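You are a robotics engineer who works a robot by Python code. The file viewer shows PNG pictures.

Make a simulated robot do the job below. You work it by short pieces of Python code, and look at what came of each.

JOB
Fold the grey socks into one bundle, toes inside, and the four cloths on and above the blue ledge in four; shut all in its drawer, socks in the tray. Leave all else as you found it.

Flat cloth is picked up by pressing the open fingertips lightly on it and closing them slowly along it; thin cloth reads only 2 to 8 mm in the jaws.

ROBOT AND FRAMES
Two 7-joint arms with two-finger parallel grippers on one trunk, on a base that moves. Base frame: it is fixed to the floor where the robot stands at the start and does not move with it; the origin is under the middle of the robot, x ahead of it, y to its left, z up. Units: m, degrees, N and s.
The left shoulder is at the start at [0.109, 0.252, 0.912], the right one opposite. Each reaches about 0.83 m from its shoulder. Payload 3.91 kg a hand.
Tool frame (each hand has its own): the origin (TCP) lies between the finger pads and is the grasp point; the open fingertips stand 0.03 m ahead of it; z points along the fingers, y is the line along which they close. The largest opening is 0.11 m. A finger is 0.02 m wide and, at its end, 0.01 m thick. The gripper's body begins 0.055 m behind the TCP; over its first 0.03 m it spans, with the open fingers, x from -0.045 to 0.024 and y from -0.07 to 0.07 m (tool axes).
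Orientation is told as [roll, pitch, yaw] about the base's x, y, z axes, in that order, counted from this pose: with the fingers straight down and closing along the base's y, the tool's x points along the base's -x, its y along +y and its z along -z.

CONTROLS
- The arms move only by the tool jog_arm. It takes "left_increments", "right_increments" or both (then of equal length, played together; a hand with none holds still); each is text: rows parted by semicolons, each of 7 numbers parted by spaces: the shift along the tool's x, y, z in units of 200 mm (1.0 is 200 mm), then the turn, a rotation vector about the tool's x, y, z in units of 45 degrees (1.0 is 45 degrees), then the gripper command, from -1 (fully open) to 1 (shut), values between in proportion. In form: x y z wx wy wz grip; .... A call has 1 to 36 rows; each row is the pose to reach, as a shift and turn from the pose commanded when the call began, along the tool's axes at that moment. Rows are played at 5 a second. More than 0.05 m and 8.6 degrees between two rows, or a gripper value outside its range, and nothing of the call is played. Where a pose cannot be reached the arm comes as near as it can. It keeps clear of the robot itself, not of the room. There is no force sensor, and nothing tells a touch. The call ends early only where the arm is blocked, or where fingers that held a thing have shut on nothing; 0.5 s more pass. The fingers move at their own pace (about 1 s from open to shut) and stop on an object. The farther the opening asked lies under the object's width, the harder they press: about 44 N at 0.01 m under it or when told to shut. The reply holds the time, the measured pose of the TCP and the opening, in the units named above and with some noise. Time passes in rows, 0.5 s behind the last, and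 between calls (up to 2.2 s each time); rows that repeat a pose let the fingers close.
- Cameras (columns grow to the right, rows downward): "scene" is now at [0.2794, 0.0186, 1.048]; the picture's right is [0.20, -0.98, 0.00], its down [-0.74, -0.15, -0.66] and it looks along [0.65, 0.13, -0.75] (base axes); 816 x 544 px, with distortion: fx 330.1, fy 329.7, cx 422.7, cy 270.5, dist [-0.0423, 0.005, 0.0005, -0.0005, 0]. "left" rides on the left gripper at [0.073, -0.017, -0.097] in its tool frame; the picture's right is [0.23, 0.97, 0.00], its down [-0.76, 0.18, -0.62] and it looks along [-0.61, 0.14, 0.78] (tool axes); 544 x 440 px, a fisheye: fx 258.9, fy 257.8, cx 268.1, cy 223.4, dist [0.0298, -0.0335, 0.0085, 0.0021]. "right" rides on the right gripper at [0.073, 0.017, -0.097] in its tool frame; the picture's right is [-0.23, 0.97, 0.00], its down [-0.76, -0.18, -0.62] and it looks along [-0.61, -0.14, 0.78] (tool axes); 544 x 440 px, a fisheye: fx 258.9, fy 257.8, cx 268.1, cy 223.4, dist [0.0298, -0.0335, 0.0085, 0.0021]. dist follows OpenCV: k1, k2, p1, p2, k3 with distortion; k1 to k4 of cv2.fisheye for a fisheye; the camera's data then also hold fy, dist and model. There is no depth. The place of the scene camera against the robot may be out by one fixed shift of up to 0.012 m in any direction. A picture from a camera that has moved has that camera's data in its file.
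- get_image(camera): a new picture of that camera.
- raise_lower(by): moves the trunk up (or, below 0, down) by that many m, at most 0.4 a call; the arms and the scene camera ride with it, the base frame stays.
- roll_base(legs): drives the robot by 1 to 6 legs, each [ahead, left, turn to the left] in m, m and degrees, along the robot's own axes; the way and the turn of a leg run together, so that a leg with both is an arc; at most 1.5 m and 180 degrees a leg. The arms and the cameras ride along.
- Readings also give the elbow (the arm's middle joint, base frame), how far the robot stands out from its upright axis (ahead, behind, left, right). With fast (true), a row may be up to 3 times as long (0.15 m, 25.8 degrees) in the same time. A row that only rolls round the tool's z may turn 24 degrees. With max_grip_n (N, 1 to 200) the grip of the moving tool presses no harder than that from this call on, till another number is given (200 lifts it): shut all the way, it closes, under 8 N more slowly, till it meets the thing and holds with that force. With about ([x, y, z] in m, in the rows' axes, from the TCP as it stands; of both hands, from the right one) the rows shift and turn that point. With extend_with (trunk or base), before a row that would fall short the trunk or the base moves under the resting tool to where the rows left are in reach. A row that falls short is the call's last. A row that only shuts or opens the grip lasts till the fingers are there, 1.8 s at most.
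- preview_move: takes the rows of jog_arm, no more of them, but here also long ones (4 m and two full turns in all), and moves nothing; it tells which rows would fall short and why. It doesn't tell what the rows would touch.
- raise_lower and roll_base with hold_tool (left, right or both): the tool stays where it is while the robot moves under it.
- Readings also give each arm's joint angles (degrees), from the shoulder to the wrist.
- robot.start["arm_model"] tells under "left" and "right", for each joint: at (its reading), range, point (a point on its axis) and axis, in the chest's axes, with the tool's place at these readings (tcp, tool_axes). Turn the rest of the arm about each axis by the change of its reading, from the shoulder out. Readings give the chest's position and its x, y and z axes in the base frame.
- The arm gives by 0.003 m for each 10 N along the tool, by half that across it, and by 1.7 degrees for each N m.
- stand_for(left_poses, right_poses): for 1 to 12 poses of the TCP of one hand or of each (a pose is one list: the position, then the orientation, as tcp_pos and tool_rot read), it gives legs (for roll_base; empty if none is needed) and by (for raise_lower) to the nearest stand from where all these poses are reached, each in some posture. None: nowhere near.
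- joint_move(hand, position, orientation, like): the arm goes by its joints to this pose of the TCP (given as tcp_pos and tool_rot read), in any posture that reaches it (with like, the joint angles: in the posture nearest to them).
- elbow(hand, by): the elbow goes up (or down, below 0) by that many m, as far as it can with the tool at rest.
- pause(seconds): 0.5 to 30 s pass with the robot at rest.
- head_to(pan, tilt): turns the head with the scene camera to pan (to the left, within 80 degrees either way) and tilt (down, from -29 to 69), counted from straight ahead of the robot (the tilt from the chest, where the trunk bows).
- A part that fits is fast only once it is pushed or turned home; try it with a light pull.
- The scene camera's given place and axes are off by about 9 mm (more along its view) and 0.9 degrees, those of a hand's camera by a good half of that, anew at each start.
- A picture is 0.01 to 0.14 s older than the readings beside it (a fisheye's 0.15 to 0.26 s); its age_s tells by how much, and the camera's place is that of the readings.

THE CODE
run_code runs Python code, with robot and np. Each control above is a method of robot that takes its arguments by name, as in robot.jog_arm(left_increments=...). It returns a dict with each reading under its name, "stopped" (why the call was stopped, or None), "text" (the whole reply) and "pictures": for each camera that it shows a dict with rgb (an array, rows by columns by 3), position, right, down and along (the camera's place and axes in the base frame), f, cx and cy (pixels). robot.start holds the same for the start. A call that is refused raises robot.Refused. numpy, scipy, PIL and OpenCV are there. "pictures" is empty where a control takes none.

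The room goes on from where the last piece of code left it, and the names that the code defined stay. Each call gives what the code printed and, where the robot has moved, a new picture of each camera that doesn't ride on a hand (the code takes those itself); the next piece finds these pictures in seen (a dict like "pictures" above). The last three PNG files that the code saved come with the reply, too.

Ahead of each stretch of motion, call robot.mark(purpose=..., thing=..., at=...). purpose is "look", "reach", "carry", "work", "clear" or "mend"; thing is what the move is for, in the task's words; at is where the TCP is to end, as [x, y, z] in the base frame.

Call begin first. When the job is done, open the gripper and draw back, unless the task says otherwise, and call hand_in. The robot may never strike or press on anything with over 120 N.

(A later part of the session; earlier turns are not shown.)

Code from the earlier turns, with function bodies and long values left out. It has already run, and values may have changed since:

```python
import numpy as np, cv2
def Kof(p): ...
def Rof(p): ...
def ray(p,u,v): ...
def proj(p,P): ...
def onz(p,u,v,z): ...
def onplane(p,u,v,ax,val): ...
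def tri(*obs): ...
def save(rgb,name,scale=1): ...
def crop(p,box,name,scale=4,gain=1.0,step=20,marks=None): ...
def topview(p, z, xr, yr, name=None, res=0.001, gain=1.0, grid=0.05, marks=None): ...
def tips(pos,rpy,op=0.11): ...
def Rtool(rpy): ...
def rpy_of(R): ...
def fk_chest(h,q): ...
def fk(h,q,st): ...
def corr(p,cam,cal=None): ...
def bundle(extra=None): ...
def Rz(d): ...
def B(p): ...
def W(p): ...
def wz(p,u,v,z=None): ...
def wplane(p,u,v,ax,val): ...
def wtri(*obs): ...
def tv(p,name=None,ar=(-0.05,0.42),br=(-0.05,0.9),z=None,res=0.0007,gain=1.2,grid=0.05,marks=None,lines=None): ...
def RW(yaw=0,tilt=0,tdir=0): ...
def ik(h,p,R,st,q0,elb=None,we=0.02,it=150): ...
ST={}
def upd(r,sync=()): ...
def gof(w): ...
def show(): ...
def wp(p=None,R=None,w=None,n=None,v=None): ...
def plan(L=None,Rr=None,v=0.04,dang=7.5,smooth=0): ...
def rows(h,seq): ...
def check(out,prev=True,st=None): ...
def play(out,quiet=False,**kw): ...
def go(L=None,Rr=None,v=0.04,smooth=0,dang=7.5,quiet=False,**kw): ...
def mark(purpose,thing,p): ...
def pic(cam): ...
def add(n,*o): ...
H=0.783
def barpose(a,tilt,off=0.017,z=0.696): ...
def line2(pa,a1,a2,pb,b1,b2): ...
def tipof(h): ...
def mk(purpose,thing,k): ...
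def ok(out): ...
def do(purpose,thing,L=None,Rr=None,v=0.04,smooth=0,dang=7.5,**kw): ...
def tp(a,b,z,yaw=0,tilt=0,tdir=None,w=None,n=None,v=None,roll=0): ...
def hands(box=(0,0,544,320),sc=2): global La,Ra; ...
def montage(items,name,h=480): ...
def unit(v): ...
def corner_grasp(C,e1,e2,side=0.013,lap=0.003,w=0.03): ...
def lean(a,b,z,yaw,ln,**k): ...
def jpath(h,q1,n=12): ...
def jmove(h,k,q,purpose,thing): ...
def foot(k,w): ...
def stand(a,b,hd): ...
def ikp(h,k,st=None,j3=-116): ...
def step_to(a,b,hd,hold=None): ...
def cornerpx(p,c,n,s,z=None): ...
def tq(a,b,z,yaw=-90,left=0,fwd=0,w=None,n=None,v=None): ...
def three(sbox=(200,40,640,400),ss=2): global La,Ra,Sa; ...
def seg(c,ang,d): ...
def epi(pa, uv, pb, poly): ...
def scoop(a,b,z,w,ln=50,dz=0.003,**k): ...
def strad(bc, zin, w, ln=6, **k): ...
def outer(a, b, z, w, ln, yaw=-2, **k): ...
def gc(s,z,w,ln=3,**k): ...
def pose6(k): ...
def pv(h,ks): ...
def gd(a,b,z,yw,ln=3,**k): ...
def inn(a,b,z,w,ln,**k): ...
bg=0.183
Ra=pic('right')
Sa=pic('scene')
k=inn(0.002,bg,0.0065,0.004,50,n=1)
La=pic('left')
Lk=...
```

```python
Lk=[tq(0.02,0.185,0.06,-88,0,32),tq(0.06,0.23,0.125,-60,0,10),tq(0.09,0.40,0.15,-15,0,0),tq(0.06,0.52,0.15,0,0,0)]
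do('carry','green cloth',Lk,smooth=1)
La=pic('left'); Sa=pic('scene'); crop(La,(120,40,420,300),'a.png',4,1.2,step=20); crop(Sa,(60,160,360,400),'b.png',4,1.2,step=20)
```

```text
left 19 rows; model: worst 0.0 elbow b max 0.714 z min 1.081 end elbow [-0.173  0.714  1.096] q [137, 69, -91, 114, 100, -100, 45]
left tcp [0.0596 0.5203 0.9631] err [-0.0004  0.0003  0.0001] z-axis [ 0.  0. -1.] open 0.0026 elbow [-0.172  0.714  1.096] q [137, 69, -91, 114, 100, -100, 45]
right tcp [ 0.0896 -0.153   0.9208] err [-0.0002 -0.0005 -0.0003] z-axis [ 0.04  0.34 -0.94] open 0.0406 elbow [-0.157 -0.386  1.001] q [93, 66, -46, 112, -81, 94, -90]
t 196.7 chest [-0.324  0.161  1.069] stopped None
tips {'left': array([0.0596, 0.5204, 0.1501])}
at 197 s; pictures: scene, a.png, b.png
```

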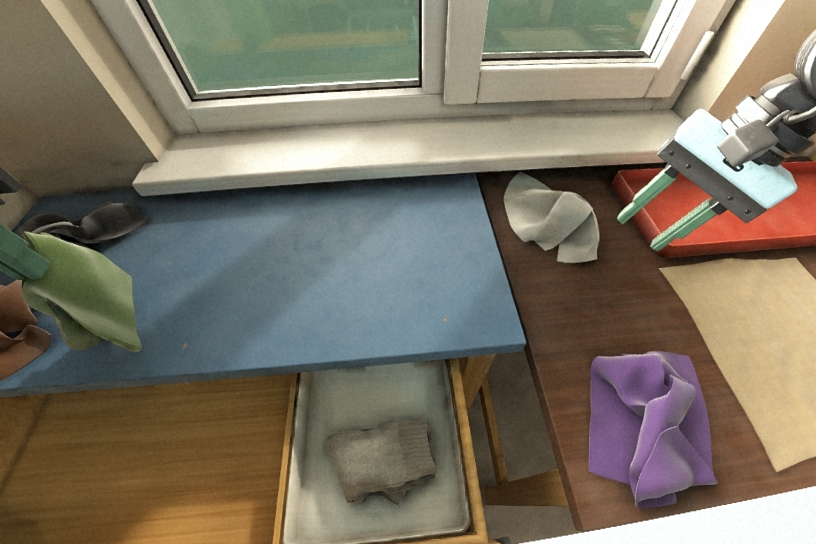

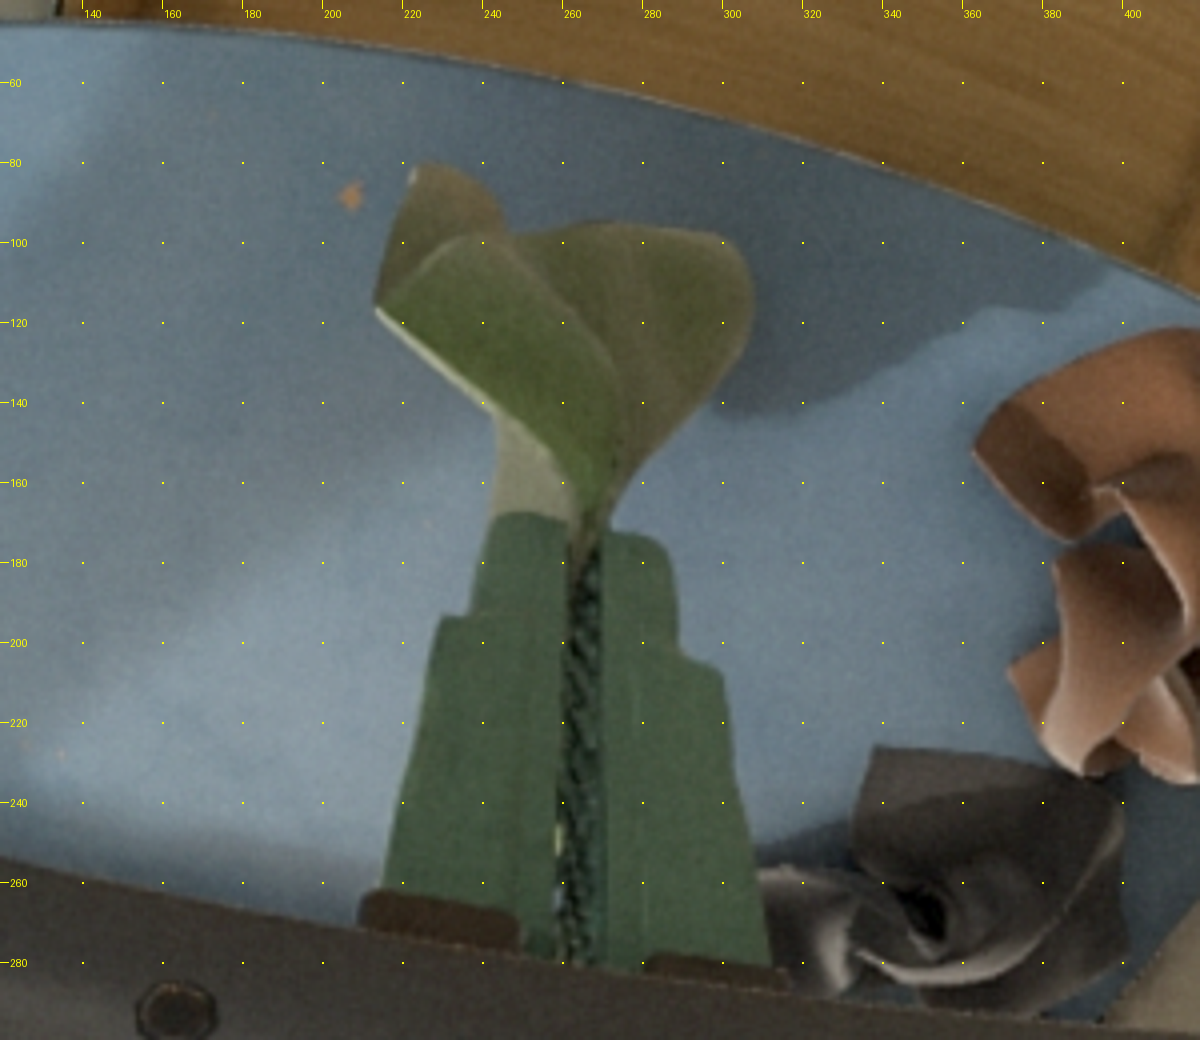

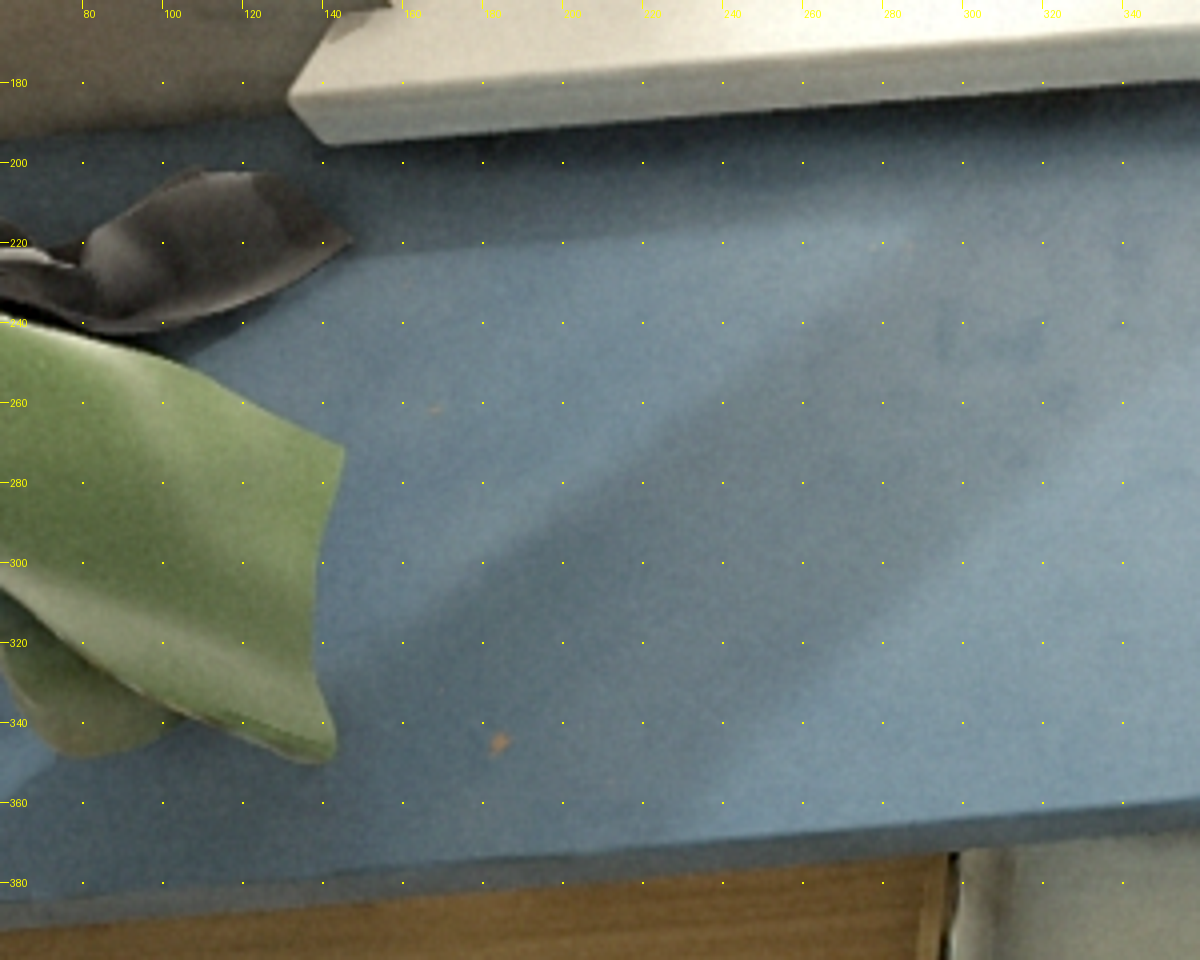

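```python
LEV=np.array([[a_,0.80,1.025] for a_ in np.linspace(-0.205,-0.07,10)])
def clr(q,st=None):
    t,Rt,pts,_=fk('left',q,st or ST); P=W(pts); S=np.vstack([np.linspace(P[1],P[3],15),np.linspace(P[3],P[5],15)])
    return np.linalg.norm(S[:,None]-LEV[None],axis=2).min()-0.01-0.065, 0.85-S[:,1].max()-0.065
def sim(ks,st=None,j3s=(-90,-105,-120)):
    for k in ks:
        s=[]
        for j3 in j3s:
            q,e,el=ikp('left',k,st,j3); c=clr(np.array(q,float),st); s.append('j3 %d e%.3f j4 %d el %s lev %.3f wall %.3f'%(j3,e,q[3],el,*c))
        print(W(k['p']+0.03*k['R'][:,2]).round(2),' | '.join(s))
print(W(fk('left',ST['left_joint angles'],ST)[2]).round(3))
for b0 in (0.72,0.62):
    ks=[tq(0.0,b0-0.06,0.13,0,10,0),tq(-0.10,b0,0.05,0,20,0),tq(-0.10,b0,-0.01,0,25,0),tq(-0.10,b0-0.06,-0.06,0,25,0),tq(-0.10,b0-0.12,-0.115,0,25,0)]
    sim(ks); print()
```

```text
[[-0.31   0.343  1.058]
 [-0.311  0.413  1.058]
 [-0.278  0.506  1.068]
 [-0.173  0.715  1.096]
 [-0.084  0.667  1.118]
 [ 0.06   0.519  1.153]
 [ 0.06   0.52   1.098]]
[0.   0.66 0.91] j3 -90 e0.000 j4 118 el [-0.276  0.745  1.068] lev 0.019 wall 0.040 | j3 -105 e0.000 j4 118 el [-0.277  0.745  1.07 ] lev 0.021 wall 0.040 | j3 -120 e0.000 j4 118 el [-0.277  0.745  1.073] lev 0.023 wall 0.040
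[-0.1   0.72  0.83] j3 -90 e0.000 j4 132 el [-0.394  0.737  1.064] lev 0.044 wall 0.049 | j3 -105 e0.000 j4 132 el [-0.395  0.735  1.03 ] lev 0.042 wall 0.049 | j3 -120 e0.000 j4 132 el [-0.392  0.729  0.988] lev 0.045 wall 0.055
[-0.1   0.72  0.77] j3 -90 e0.000 j4 133 el [-0.366  0.742  1.078] lev 0.043 wall 0.043 | j3 -105 e0.000 j4 133 el [-0.375  0.741  1.054] lev 0.046 wall 0.044 | j3 -120 e0.000 j4 133 el [-0.384  0.737  1.024] lev 0.051 wall 0.047
[-0.1   0.66  0.72] j3 -90 e0.000 j4 136 el [-0.312  0.747  1.056] lev 0.034 wall 0.038 | j3 -105 e0.000 j4 136 el [-0.316  0.747  1.05 ] lev 0.038 wall 0.038 | j3 -120 e0.000 j4 136 el [-0.32   0.746  1.043] lev 0.039 wall 0.038
[-0.1   0.6   0.67] j3 -90 e0.000 j4 135 el [-0.254  0.737  1.003] lev 0.007 wall 0.047 | j3 -105 e0.000 j4 135 el [-0.246  0.737  1.012] lev 0.000 wall 0.048 | j3 -120 e0.000 j4 135 el [-0.236  0.736  1.023] lev -0.005 wall 0.049

[-0.    0.56  0.91] j3 -90 e0.000 j4 128 el [-0.219  0.733  1.08 ] lev 0.012 wall 0.052 | j3 -105 e0.000 j4 128 el [-0.223  0.733  1.096] lev 0.024 wall 0.051 | j3 -120 e0.000 j4 128 el [-0.226  0.731  1.114] lev 0.040 wall 0.054
[-0.1   0.62  0.83] j3 -90 e0.016 j4 142 el [-0.333  0.746  1.06 ] lev 0.049 wall 0.039 | j3 -105 e0.016 j4 142 el [-0.334  0.746  1.047] lev 0.047 wall 0.039 | j3 -120 e0.015 j4 142 el [-0.335  0.745  1.031] lev 0.049 wall 0.040
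[-0.1   0.62  0.77] j3 -90 e0.012 j4 142 el [-0.302  0.747  1.053] lev 0.032 wall 0.038 | j3 -105 e0.012 j4 142 el [-0.303  0.747  1.049] lev 0.035 wall 0.038 | j3 -120 e0.012 j4 142 el [-0.305  0.747  1.045] lev 0.034 wall 0.038
[-0.1   0.56  0.72] j3 -90 e0.010 j4 142 el [-0.233  0.733  1.005] lev -0.000 wall 0.052 | j3 -105 e0.010 j4 142 el [-0.224  0.733  1.019] lev -0.005 wall 0.051 | j3 -120 e0.010 j4 142 el [-0.213  0.731  1.035] lev -0.005 wall 0.054
[-0.1   0.5   0.67] j3 -90 e0.000 j4 138 el [-0.181  0.696  0.938] lev 0.058 wall 0.087 | j3 -105 e0.000 j4 138 el [-0.158  0.694  0.964] lev 0.046 wall 0.090 | j3 -120 e0.000 j4 138 el [-0.132  0.687  0.993] lev 0.042 wall 0.098
at 197 s; pictures: none, as the robot has not moved
```

```python
def sth(dz,st=None):
    st=dict(st or ST); st['chest position']=np.array(st['chest position'])+B([-0.17*dz,0,dz])-B([0,0,0]); return st
for dz in (0.10,0.15):
  st=sth(dz); print('dz',dz)
  for b0 in (0.72,0.60):
    ks=[tq(0.0,b0-0.06,0.13,0,10,0),tq(-0.10,b0,0.05,0,20,0),tq(-0.10,b0,-0.01,0,30,0),tq(-0.10,b0-0.06,-0.06,0,30,0),tq(-0.10,b0-0.12,-0.115,0,30,0)]
    sim(ks,st); print()
  sim([tq(0.07,0.66,0,0,0,0),tq(0.19,0.665,0,0,0,0),tq(0.29,0.61,0,0,0,0),tq(0.0,0.2,0,-90,0,50),tq(0.0,0.4,0,-90,0,50)],st)
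```

```text
dz 0.1
[0.   0.66 0.91] j3 -90 e0.000 j4 116 el [-0.282  0.744  1.154] lev 0.075 wall 0.042 | j3 -105 e0.000 j4 116 el [-0.282  0.744  1.159] lev 0.078 wall 0.042 | j3 -120 e0.000 j4 116 el [-0.281  0.744  1.165] lev 0.081 wall 0.041
[-0.1   0.72  0.83] j3 -90 e0.000 j4 126 el [-0.36   0.745  1.172] lev 0.060 wall 0.040 | j3 -105 e0.000 j4 126 el [-0.368  0.745  1.156] lev 0.056 wall 0.041 | j3 -120 e0.000 j4 126 el [-0.376  0.743  1.137] lev 0.054 wall 0.042
[-0.1   0.72  0.77] j3 -90 e0.000 j4 123 el [-0.313  0.746  1.141] lev 0.045 wall 0.039 | j3 -105 e0.000 j4 123 el [-0.313  0.746  1.14 ] lev 0.045 wall 0.039 | j3 -120 e0.000 j4 123 el [-0.314  0.746  1.14 ] lev 0.045 wall 0.039
[-0.1   0.66  0.72] j3 -90 e0.000 j4 122 el [-0.27   0.735  1.092] lev 0.033 wall 0.050 | j3 -105 e0.000 j4 122 el [-0.26   0.735  1.102] lev 0.034 wall 0.050 | j3 -120 e0.000 j4 122 el [-0.248  0.734  1.112] lev 0.037 wall 0.051
[-0.1   0.6   0.67] j3 -90 e0.000 j4 117 el [-0.235  0.707  1.031] lev 0.023 wall 0.079 | j3 -105 e0.000 j4 117 el [-0.213  0.706  1.048] lev 0.022 wall 0.078 | j3 -120 e0.000 j4 117 el [-0.188  0.701  1.066] lev 0.031 wall 0.082

[0.   0.54 0.91] j3 -90 e0.000 j4 127 el [-0.212  0.726  1.148] lev 0.070 wall 0.059 | j3 -105 e0.000 j4 127 el [-0.21   0.725  1.169] lev 0.088 wall 0.061 | j3 -120 e0.000 j4 127 el [-0.207  0.722  1.192] lev 0.108 wall 0.062
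[-0.1   0.6   0.83] j3 -90 e0.000 j4 139 el [-0.293  0.744  1.138] lev 0.068 wall 0.041 | j3 -105 e0.000 j4 139 el [-0.291  0.744  1.141] lev 0.070 wall 0.041 | j3 -120 e0.000 j4 139 el [-0.289  0.744  1.145] lev 0.073 wall 0.041
[-0.1   0.6   0.77] j3 -90 e0.000 j4 133 el [-0.249  0.73   1.088] lev 0.029 wall 0.055 | j3 -105 e0.000 j4 133 el [-0.237  0.729  1.102] lev 0.035 wall 0.055 | j3 -120 e0.000 j4 133 el [-0.223  0.727  1.117] lev 0.043 wall 0.058
[-0.1   0.54  0.72] j3 -90 e0.000 j4 128 el [-0.209  0.696  1.027] lev 0.031 wall 0.091 | j3 -105 e0.000 j4 128 el [-0.184  0.694  1.05 ] lev 0.033 wall 0.090 | j3 -120 e0.000 j4 128 el [-0.157  0.687  1.075] lev 0.048 wall 0.098
[-0.1   0.48  0.67] j3 -90 e0.000 j4 119 el [-0.185  0.646  0.967] lev 0.089 wall 0.139 | j3 -105 e0.000 j4 119 el [-0.149  0.643  0.995] lev 0.085 wall 0.142 | j3 -120 e0.000 j4 119 el [-0.112  0.63   1.025] lev 0.097 wall 0.156

[0.07 0.66 0.78] j3 -90 e0.000 j4 90 el [-0.212  0.723  1.112] lev 0.035 wall 0.063 | j3 -105 e0.000 j4 90 el [-0.205  0.722  1.129] lev 0.040 wall 0.063 | j3 -120 e0.000 j4 90 el [-0.196  0.719  1.148] lev 0.046 wall 0.066
[0.19 0.66 0.78] j3 -90 e0.000 j4 54 el [-0.105  0.653  1.091] lev 0.081 wall 0.120 | j3 -105 e0.000 j4 54 el [-0.098  0.651  1.112] lev 0.085 wall 0.115 | j3 -120 e0.000 j4 54 el [-0.09   0.645  1.132] lev 0.099 wall 0.116
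[0.29 0.61 0.78] j3 -90 e0.022 j4 5 el [-0.015  0.496  1.078] lev 0.229 wall 0.180 | j3 -105 e0.022 j4 16 el [-0.023  0.525  1.083] lev 0.205 wall 0.180 | j3 -120 e0.022 j4 17 el [-0.022  0.527  1.089] lev 0.205 wall 0.176
[-0.    0.2   0.78] j3 -90 e0.000 j4 124 el [-0.118  0.504  0.915] lev 0.243 wall 0.283 | j3 -105 e0.000 j4 124 el [-0.057  0.483  0.976] lev 0.247 wall 0.303 | j3 -120 e0.000 j4 124 el [-0.014  0.438  1.046] lev 0.290 wall 0.345
[-0.    0.4   0.78] j3 -90 e0.000 j4 139 el [-0.227  0.692  1.005] lev 0.038 wall 0.094 | j3 -105 e0.000 j4 139 el [-0.196  0.69   1.026] lev 0.037 wall 0.097 | j3 -120 e0.000 j4 139 el [-0.163  0.682  1.049] lev 0.044 wall 0.101
dz 0.15
[0.   0.66 0.91] j3 -90 e0.000 j4 113 el [-0.277  0.741  1.194] lev 0.101 wall 0.043 | j3 -105 e0.000 j4 113 el [-0.275  0.741  1.202] lev 0.105 wall 0.043 | j3 -120 e0.000 j4 113 el [-0.273  0.741  1.211] lev 0.111 wall 0.044
[-0.1   0.72  0.83] j3 -90 e0.000 j4 120 el [-0.339  0.747  1.206] lev 0.065 wall 0.038 | j3 -105 e0.000 j4 120 el [-0.343  0.747  1.201] lev 0.064 wall 0.038 | j3 -120 e0.000 j4 120 el [-0.347  0.746  1.194] lev 0.064 wall 0.039
[-0.1   0.72  0.77] j3 -90 e0.000 j4 115 el [-0.296  0.741  1.162] lev 0.051 wall 0.044 | j3 -105 e0.000 j4 115 el [-0.29   0.741  1.168] lev 0.052 wall 0.044 | j3 -120 e0.000 j4 115 el [-0.284  0.741  1.174] lev 0.054 wall 0.044
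[-0.1   0.66  0.72] j3 -90 e0.000 j4 113 el [-0.262  0.723  1.111] lev 0.046 wall 0.062 | j3 -105 e0.000 j4 113 el [-0.246  0.723  1.123] lev 0.049 wall 0.061 | j3 -120 e0.000 j4 113 el [-0.227  0.72   1.137] lev 0.056 wall 0.064
[-0.1   0.6   0.67] j3 -90 e0.000 j4 107 el [-0.234  0.69   1.052] lev 0.042 wall 0.094 | j3 -105 e0.000 j4 107 el [-0.208  0.688  1.069] lev 0.046 wall 0.097 | j3 -120 e0.000 j4 107 el [-0.179  0.681  1.087] lev 0.060 wall 0.105

[0.   0.54 0.91] j3 -90 e0.000 j4 123 el [-0.212  0.721  1.178] lev 0.097 wall 0.063 | j3 -105 e0.000 j4 123 el [-0.206  0.72   1.201] lev 0.117 wall 0.065 | j3 -120 e0.000 j4 123 el [-0.199  0.717  1.225] lev 0.142 wall 0.069
[-0.1   0.6   0.83] j3 -90 e0.000 j4 133 el [-0.282  0.74   1.166] lev 0.086 wall 0.045 | j3 -105 e0.000 j4 133 el [-0.276  0.74   1.175] lev 0.089 wall 0.046 | j3 -120 e0.000 j4 133 el [-0.269  0.739  1.184] lev 0.094 wall 0.047
[-0.1   0.6   0.77] j3 -90 e0.000 j4 125 el [-0.246  0.719  1.11 ] lev 0.050 wall 0.066 | j3 -105 e0.000 j4 125 el [-0.228  0.718  1.127] lev 0.057 wall 0.068 | j3 -120 e0.000 j4 125 el [-0.209  0.715  1.145] lev 0.072 wall 0.069
[-0.1   0.54  0.72] j3 -90 e0.000 j4 119 el [-0.214  0.681  1.052] lev 0.047 wall 0.104 | j3 -105 e0.000 j4 119 el [-0.186  0.679  1.074] lev 0.056 wall 0.107 | j3 -120 e0.000 j4 119 el [-0.155  0.671  1.099] lev 0.075 wall 0.116
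[-0.1   0.48  0.67] j3 -90 e0.000 j4 108 el [-0.195  0.629  0.997] lev 0.098 wall 0.156 | j3 -105 e0.000 j4 108 el [-0.158  0.625  1.022] lev 0.099 wall 0.159 | j3 -120 e0.000 j4 108 el [-0.12   0.611  1.05 ] lev 0.117 wall 0.175

[0.07 0.66 0.78] j3 -90 e0.000 j4 83 el [-0.202  0.711  1.139] lev 0.050 wall 0.076 | j3 -105 e0.000 j4 83 el [-0.192  0.71   1.158] lev 0.053 wall 0.075 | j3 -120 e0.000 j4 83 el [-0.18   0.706  1.178] lev 0.060 wall 0.079
[0.19 0.66 0.78] j3 -90 e0.000 j4 42 el [-0.095  0.623  1.114] lev 0.110 wall 0.124 | j3 -105 e0.000 j4 42 el [-0.088  0.622  1.13 ] lev 0.114 wall 0.119 | j3 -120 e0.000 j4 42 el [-0.079  0.616  1.145] lev 0.126 wall 0.123
[0.29 0.61 0.78] j3 -90 e0.040 j4 4 el [-0.029  0.49   1.104] lev 0.232 wall 0.186 | j3 -105 e0.040 j4 18 el [-0.038  0.527  1.111] lev 0.208 wall 0.190 | j3 -120 e0.041 j4 15 el [-0.036  0.52   1.111] lev 0.213 wall 0.189
[-0.    0.2   0.78] j3 -90 e0.000 j4 116 el [-0.156  0.508  0.944] lev 0.230 wall 0.278 | j3 -105 e0.000 j4 116 el [-0.095  0.492  0.992] lev 0.234 wall 0.292 | j3 -120 e0.000 j4 116 el [-0.045  0.453  1.05 ] lev 0.276 wall 0.334
[-0.    0.4   0.78] j3 -90 e0.000 j4 129 el [-0.237  0.68   1.035] lev 0.049 wall 0.104 | j3 -105 e0.000 j4 129 el [-0.203  0.678  1.055] lev 0.051 wall 0.107 | j3 -120 e0.000 j4 129 el [-0.167  0.668  1.077] lev 0.066 wall 0.116
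at 197 s; pictures: none, as the robot has not moved
```

```python
k=tq(-0.10,0.67,0.015,0,32,0)
mk('carry','green cloth',k)
r=robot.raise_lower(by=0.12,hold_tool='left'); upd(r,sync=('left','right')); show()
def chk(out):
    q=ST['left_joint angles']; m=[9,9]
    for p,R,g in out['left']:
        q=ik('left',p,R,ST,q,it=40)[0]; m=np.minimum(m,clr(q))
    print('lever, wall clearance',np.round(m,3)); return m
Lk=[tq(-0.03,0.58,0.13,0,12,0),tq(-0.095,0.65,0.07,0,26,0),k]
m=chk(plan(Lk,smooth=1))
if min(m)>0.02:
    do('carry','green cloth',Lk,smooth=1); print(clr(np.array(ST['left_joint angles'])))
    La=pic('left'); Sa=pic('scene'); crop(La,(0,0,544,320),'a.png',2,1.3,step=40); crop(Sa,(0,260,400,544),'b.png',3,1.3,step=20)
```

```text
left tcp [0.0598 0.5195 0.9616] err [0. 0. 0.] z-axis [-0.  0. -1.] open 0.0026 elbow [-0.181  0.707  1.194] q [118, 66, -103, 111, 90, -82, 43]
right tcp [ 0.0897 -0.1528  1.0396] err [0. 0. 0.] z-axis [ 0.04  0.34 -0.94] open 0.0406 elbow [-0.16  -0.365  1.097] q [78, 59, -38, 106, -87, 100, -92]
t 199.6 chest [-0.353  0.16   1.19 ] stopped None
lever, wall clearance [0.067 0.041]
left 8 rows; model: worst 0.0 elbow b max 0.744 z min 1.156 end elbow [-0.276  0.74   1.156] q [104, 82, -123, 127, 42, -85, 58]
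left tcp [-0.1004  0.6535  0.8238] err [-0.0004 -0.0006  0.0004] z-axis [-0.    0.53 -0.85] open 0.0026 elbow [-0.28   0.74   1.153] q [98, 83, -118, 127, 42, -86, 58]
right tcp [ 0.0897 -0.1528  1.041 ] err [0.     0.     0.0014] z-axis [ 0.04  0.34 -0.94] open 0.0406 elbow [-0.159 -0.366  1.097] q [78, 59, -38, 106, -87, 100, -92]
t 201.8 chest [-0.353  0.16   1.19 ] stopped None
tips {'left': array([-0.1004,  0.6692,  0.0153])}
(np.float64(0.06563626620277993), np.float64(0.04483045241862166))
at 202 s; pictures: scene, a.png, b.png
```

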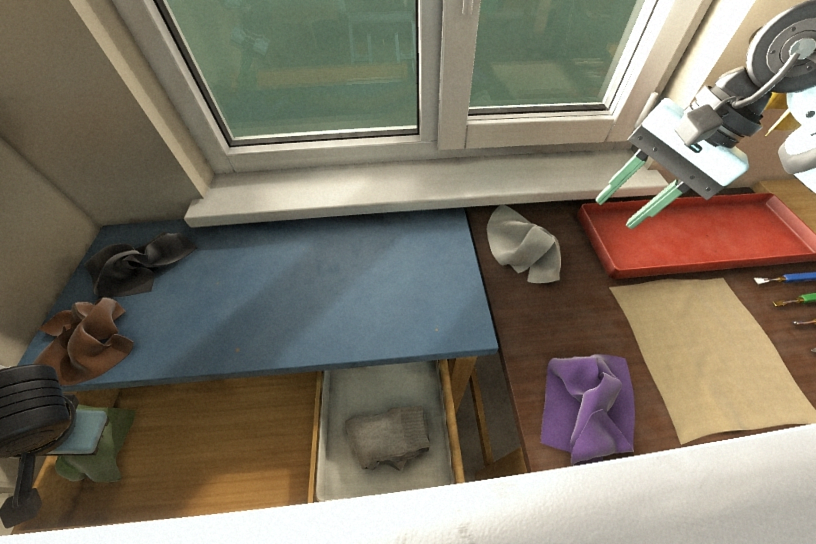

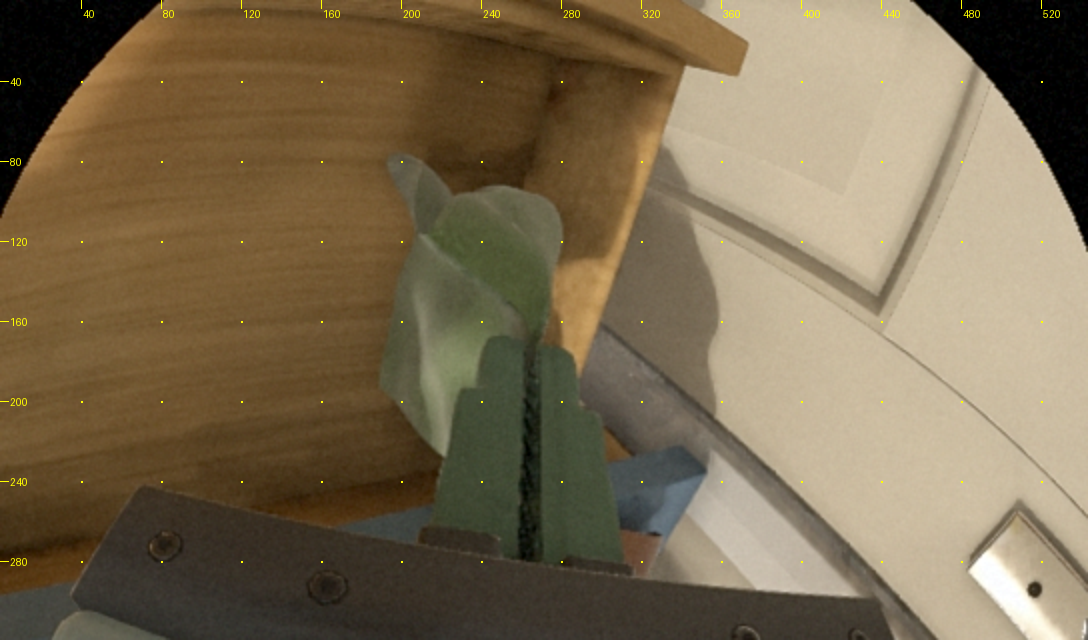

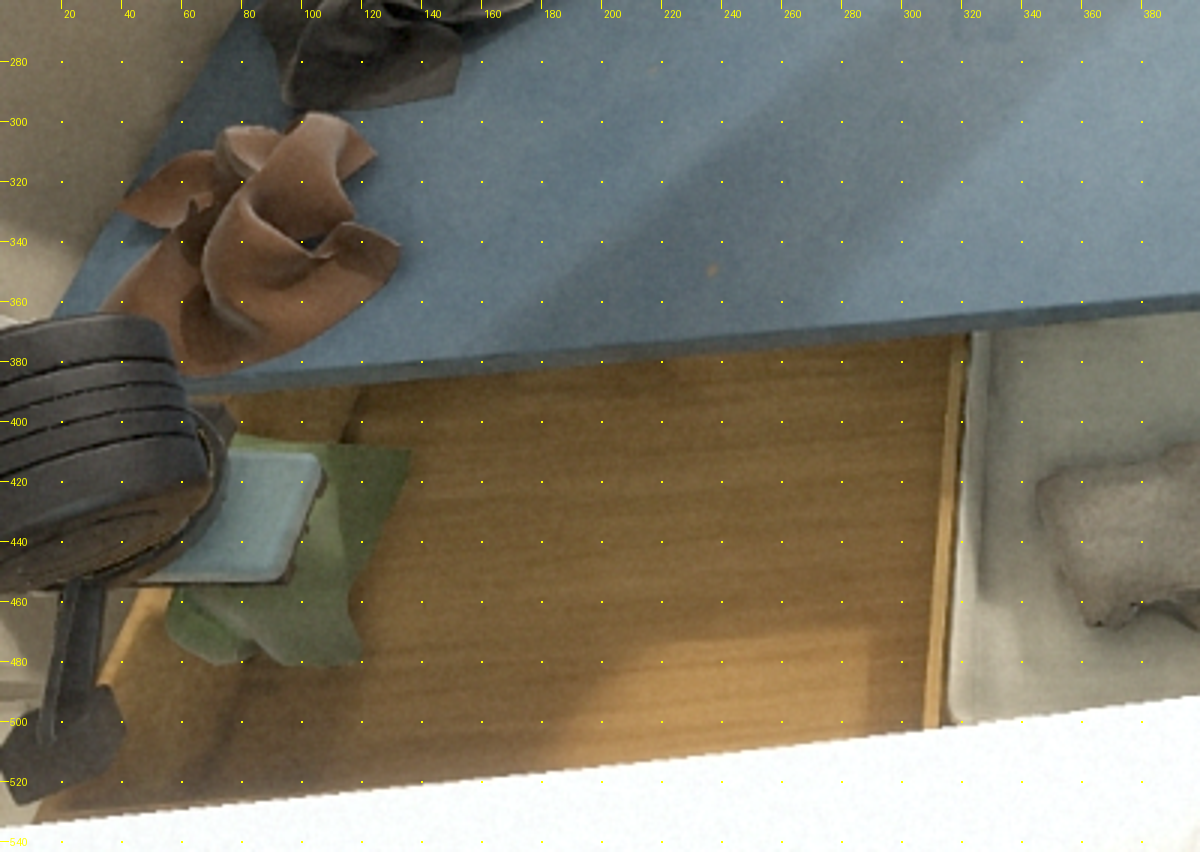

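```python
print('floor',epi(La,(262,85),Sa,[(120,390),(65,525)]),epi(La,(275,50),Sa,[(120,390),(55,550)]))
print('far',wtri((La,189,190),(Sa,136,410)),'near',wtri((La,194,80),(Sa,119,481)))
print('left half',wtri((La,262,95),(Sa,70,480)))
print('wall top',epi(La,(325,90),Sa,[(78,395),(35,485)]), H)
```

```text
floor (array([-0.1349,  0.734 ,  0.6742]), np.float64(0.0016)) (array([-0.1705,  0.7528,  0.653 ]), np.float64(0.0004))
far (array([-0.0205,  0.6713,  0.6848]), array([0.0028, 0.0028])) near (array([-0.1342,  0.6629,  0.6815]), array([0.0008, 0.0008]))
left half (array([-0.1361,  0.6949,  0.7405]), array([0.0013, 0.0013]))
wall top (array([-0.2406,  0.0657,  1.4117]), np.float64(0.0006)) 0.783
at 202 s; pictures: none, as the robot has not moved
```

```python
aD=-0.098
Lk=[tq(aD,0.695,-0.005,0,32,0,v=0.025),tq(aD,0.673,-0.022,0,32,0,v=0.025),tq(aD,0.638,-0.04,0,32,0,v=0.025),tq(aD,0.605,-0.07,0,30,0,v=0.025),tq(aD,0.586,-0.098,0,28,0,v=0.02),tq(aD,0.578,-0.112,0,28,0,v=0.02)]
m=chk(plan(Lk,smooth=1))
if min(m)>0.015:
    do('carry','green cloth',Lk,smooth=1); print(clr(np.array(ST['left_joint angles'])))
    La=pic('left'); Sa=pic('scene'); crop(La,(100,0,500,300),'a.png',3,1.4,step=40); crop(Sa,(0,340,300,544),'b.png',4,1.4,step=20)
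```

```text
lever, wall clearance [0.047 0.045]
left 11 rows; model: worst 0.0 elbow b max 0.74 z min 1.076 end elbow [-0.177  0.685  1.076] q [84, 59, -121, 113, 38, -78, 78]
left tcp [-0.0978  0.5628  0.6988] err [ 0.0002 -0.0011  0.0013] z-axis [-0.    0.47 -0.88] open 0.0026 elbow [-0.178  0.686  1.077] q [84, 59, -120, 114, 39, -78, 78]
right tcp [ 0.0899 -0.1529  1.041 ] err [ 0.0002 -0.      0.0014] z-axis [ 0.04  0.34 -0.94] open 0.0406 elbow [-0.159 -0.366  1.097] q [78, 59, -38, 106, -87, 100, -92]
t 205.8 chest [-0.353  0.16   1.19 ] stopped None
tips {'left': array([-0.0979,  0.5768, -0.1107])}
(np.float64(0.05047967314118727), np.float64(0.09937298583364357))
at 206 s; pictures: scene, a.png, b.png
```

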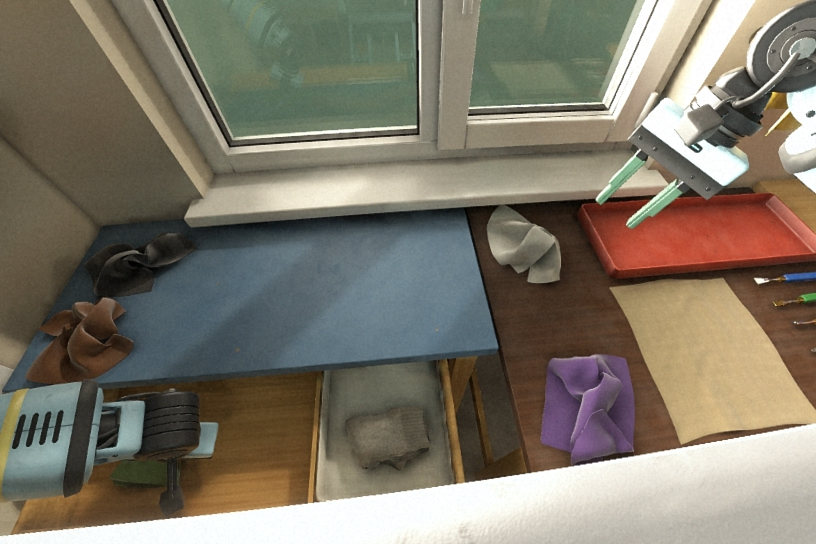

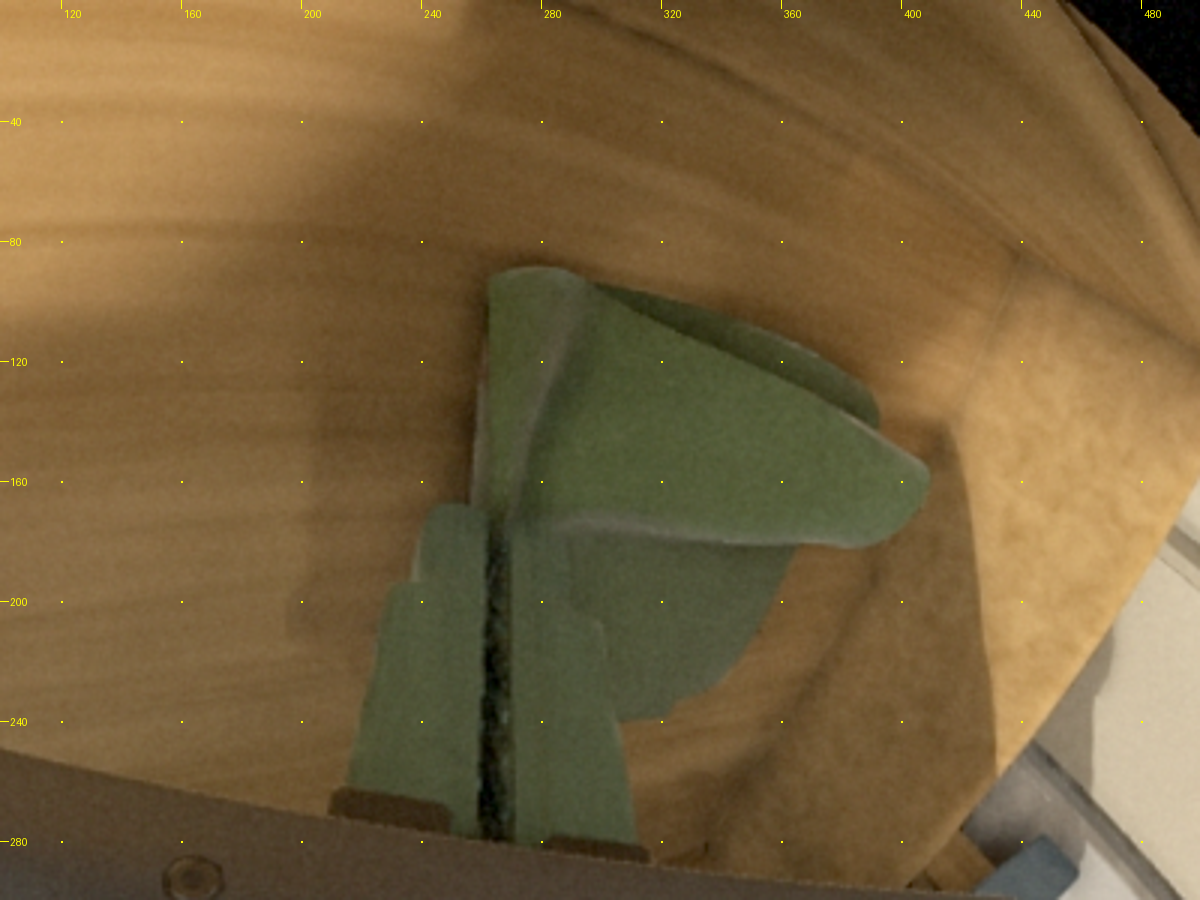

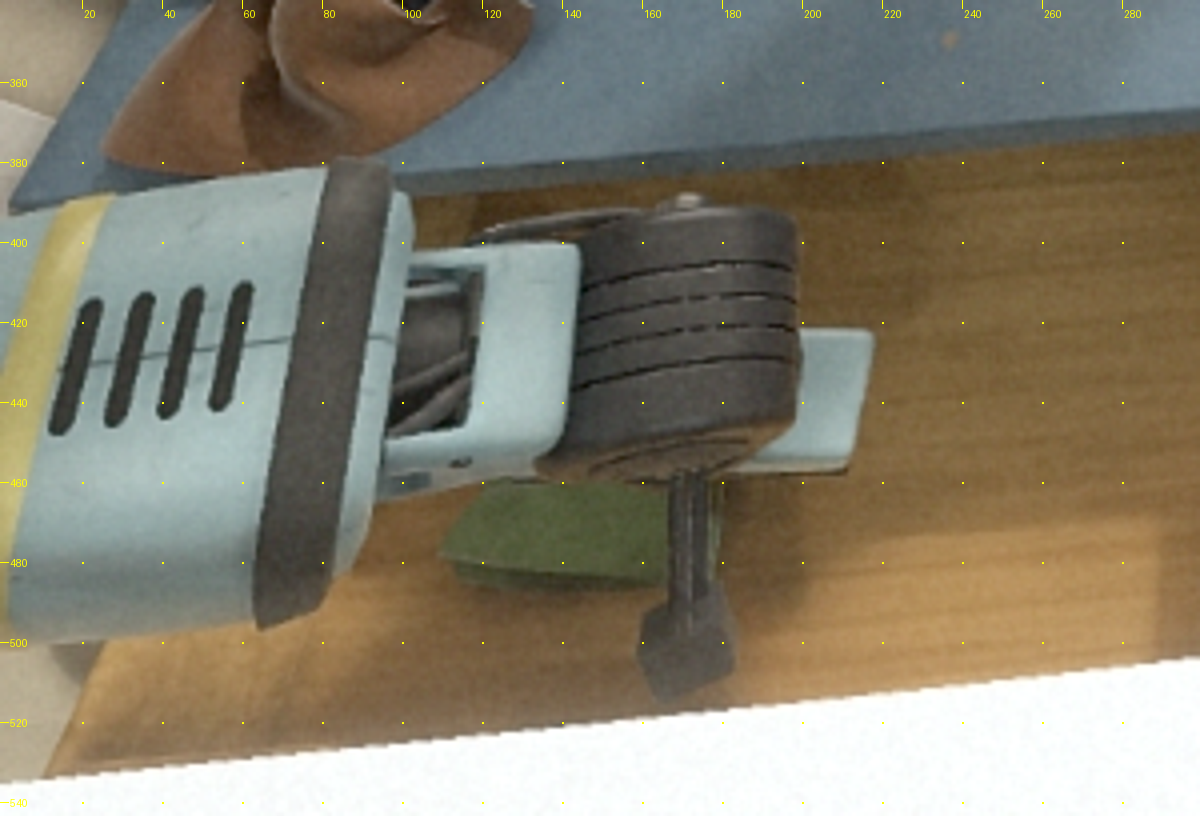

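```python
Lk=[tq(aD,0.572,-0.109,0,28,0,w=0.018,n=1),tq(aD,0.556,-0.09,0,26,0,w=0.03,n=2),tq(aD,0.56,-0.03,0,14,0,w=0.036),tq(aD+0.02,0.58,0.05,0,5,0,w=0.036)]
m=chk(plan(Lk,smooth=1))
if min(m)>0.015:
    do('clear','green cloth',Lk,smooth=0); print(clr(np.array(ST['left_joint angles'])))
    La=pic('left'); Sa=pic('scene'); crop(La,(160,0,460,260),'a.png',4,1.4,step=40); crop(Sa,(0,340,300,544),'b.png',4,1.4,step=20); tv(La,'c.png',ar=(-0.22,0.02),br=(0.5,0.78),z=0.658,res=0.0003,grid=0.02,gain=1.5)
```

```text
lever, wall clearance [0.049 0.041]
left 8 rows; model: worst 0.0 elbow b max 0.744 z min 1.076 end elbow [-0.299  0.744  1.166] q [104, 87, -109, 130, 68, -74, 47]
left tcp [-0.0782  0.5772  0.864 ] err [-0.0002 -0.0002  0.0011] z-axis [ 0.    0.08 -1.  ] open 0.0363 elbow [-0.301  0.744  1.166] q [103, 87, -108, 130, 68, -73, 46]
right tcp [ 0.0897 -0.1528  1.0407] err [0.     0.     0.0011] z-axis [ 0.04  0.34 -0.94] open 0.0406 elbow [-0.159 -0.366  1.097] q [78, 59, -38, 106, -87, 100, -92]
t 207.9 chest [-0.353  0.16   1.19 ] stopped None
tips {'left': array([-0.0781,  0.5796,  0.0511])}
(np.float64(0.08186426219172618), np.float64(0.04085369303197556))
at 208 s; pictures: scene, a.png, b.png, c.png
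```

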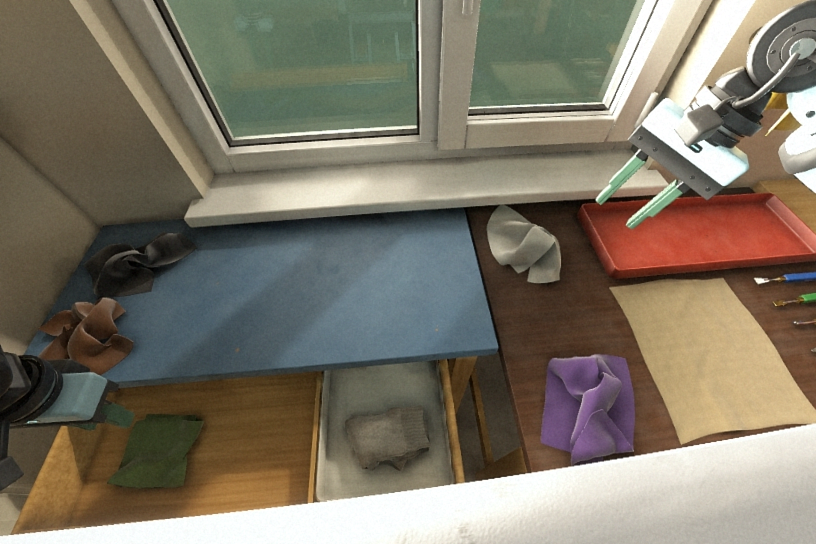

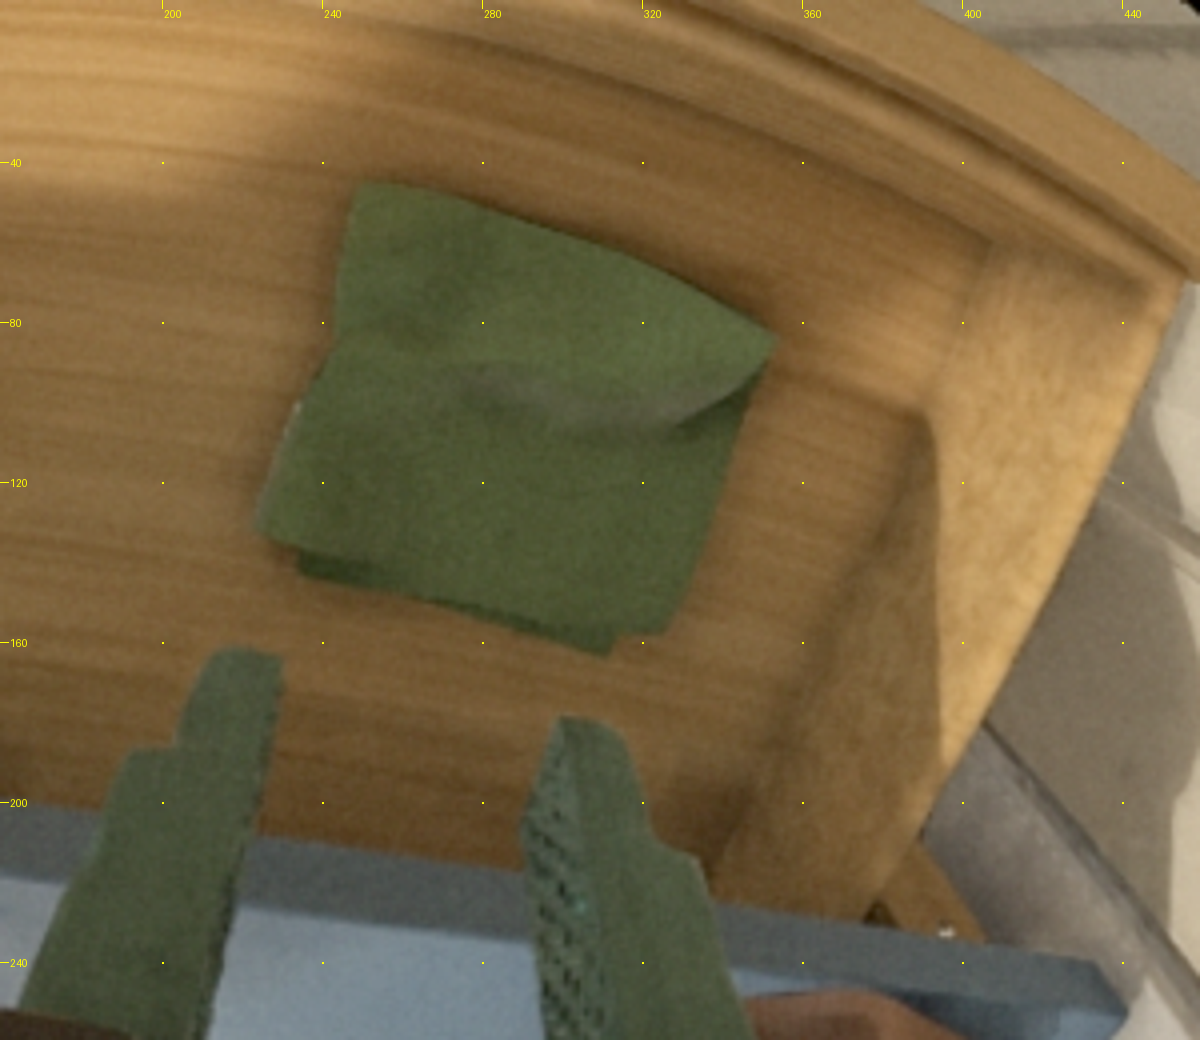

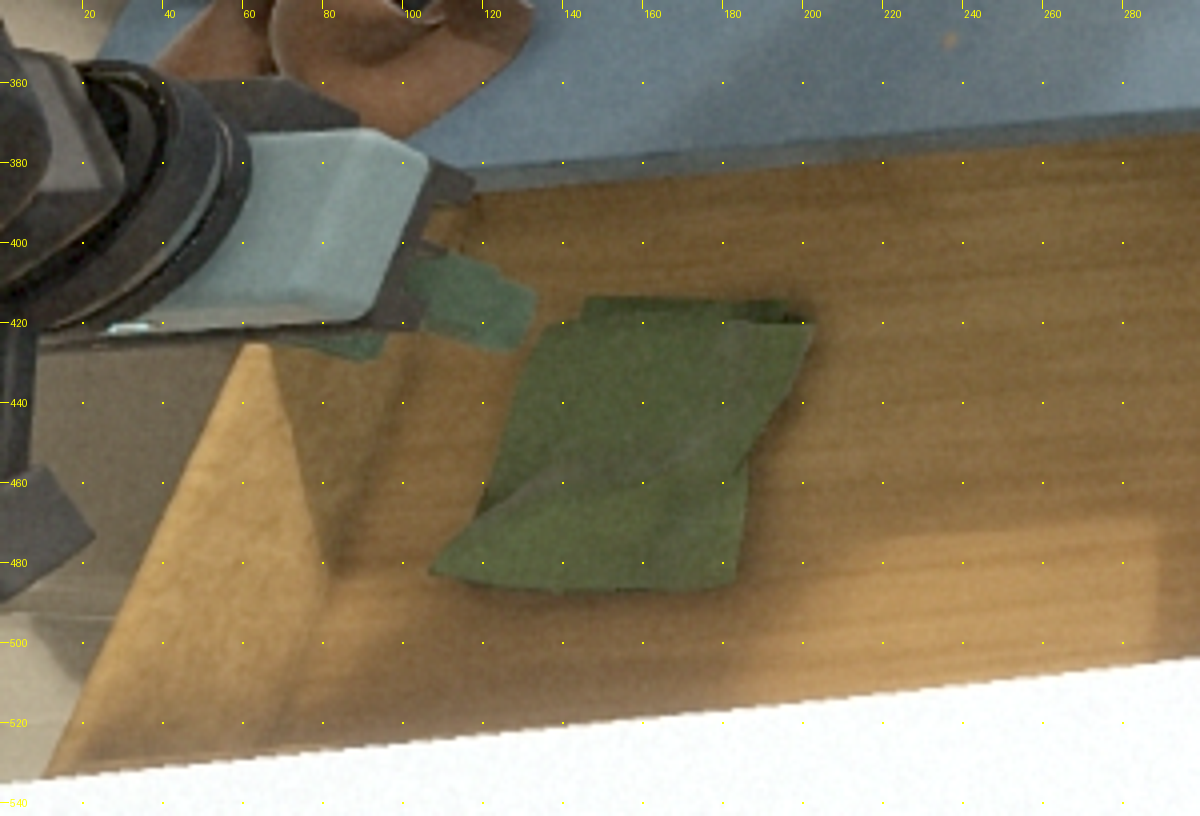

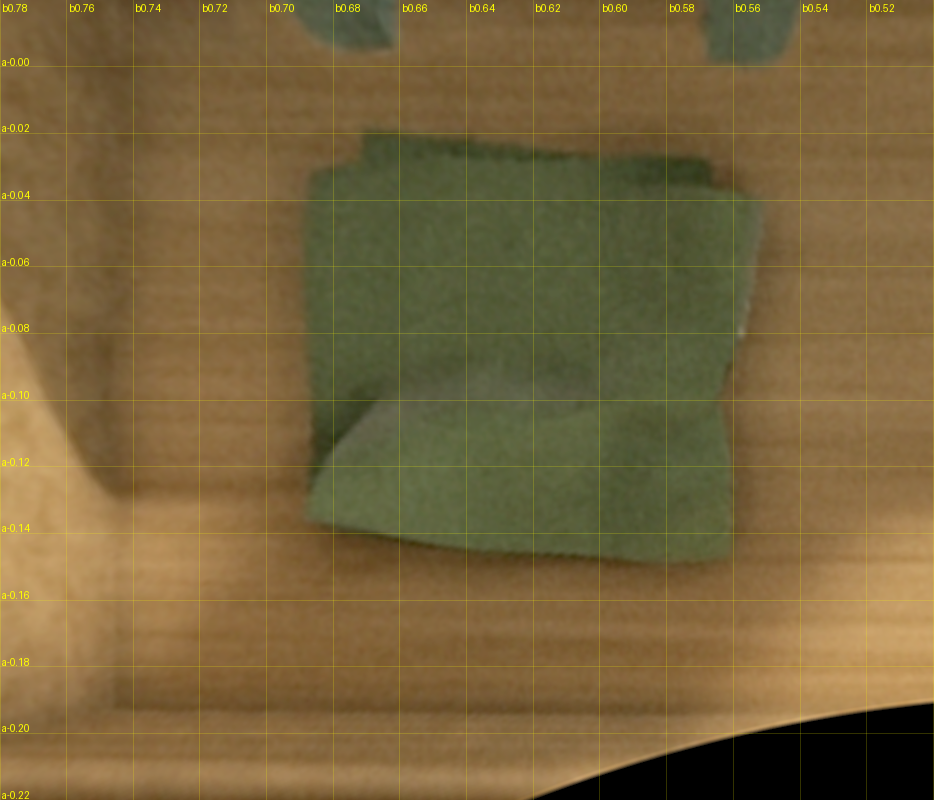

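```python
def enh(p,box,name,sc=6,marks=None,step=20):
    x0,y0,x1,y1=box; a=p['rgb'].astype(np.float32); a=cv2.GaussianBlur(a,(0,0),0.6); s=a[y0:y1,x0:x1]; lo,hi=np.percentile(s,0.5),np.percentile(s,99.5)
    q=dict(p); q['rgb']=np.clip((a-lo)/(hi-lo)*255,0,255).astype(np.uint8); return crop(q,box,name,sc,1.0,step=step,marks=marks)
def avg(cam,n=4):
    ps=[pic(cam) for _ in range(n)]; q=dict(ps[-1]); q['rgb']=np.mean([p['rgb'].astype(float) for p in ps],0).round().astype(np.uint8); return q
La=avg('left'); Sa=avg('scene')
enh(La,(210,30,370,175),'a.png',7); enh(Sa,(95,400,215,500),'b.png',9); enh(Sa,(10,220,210,390),'c.png',6)
```

```text
at 208 s; pictures: a.png, b.png, c.png
```

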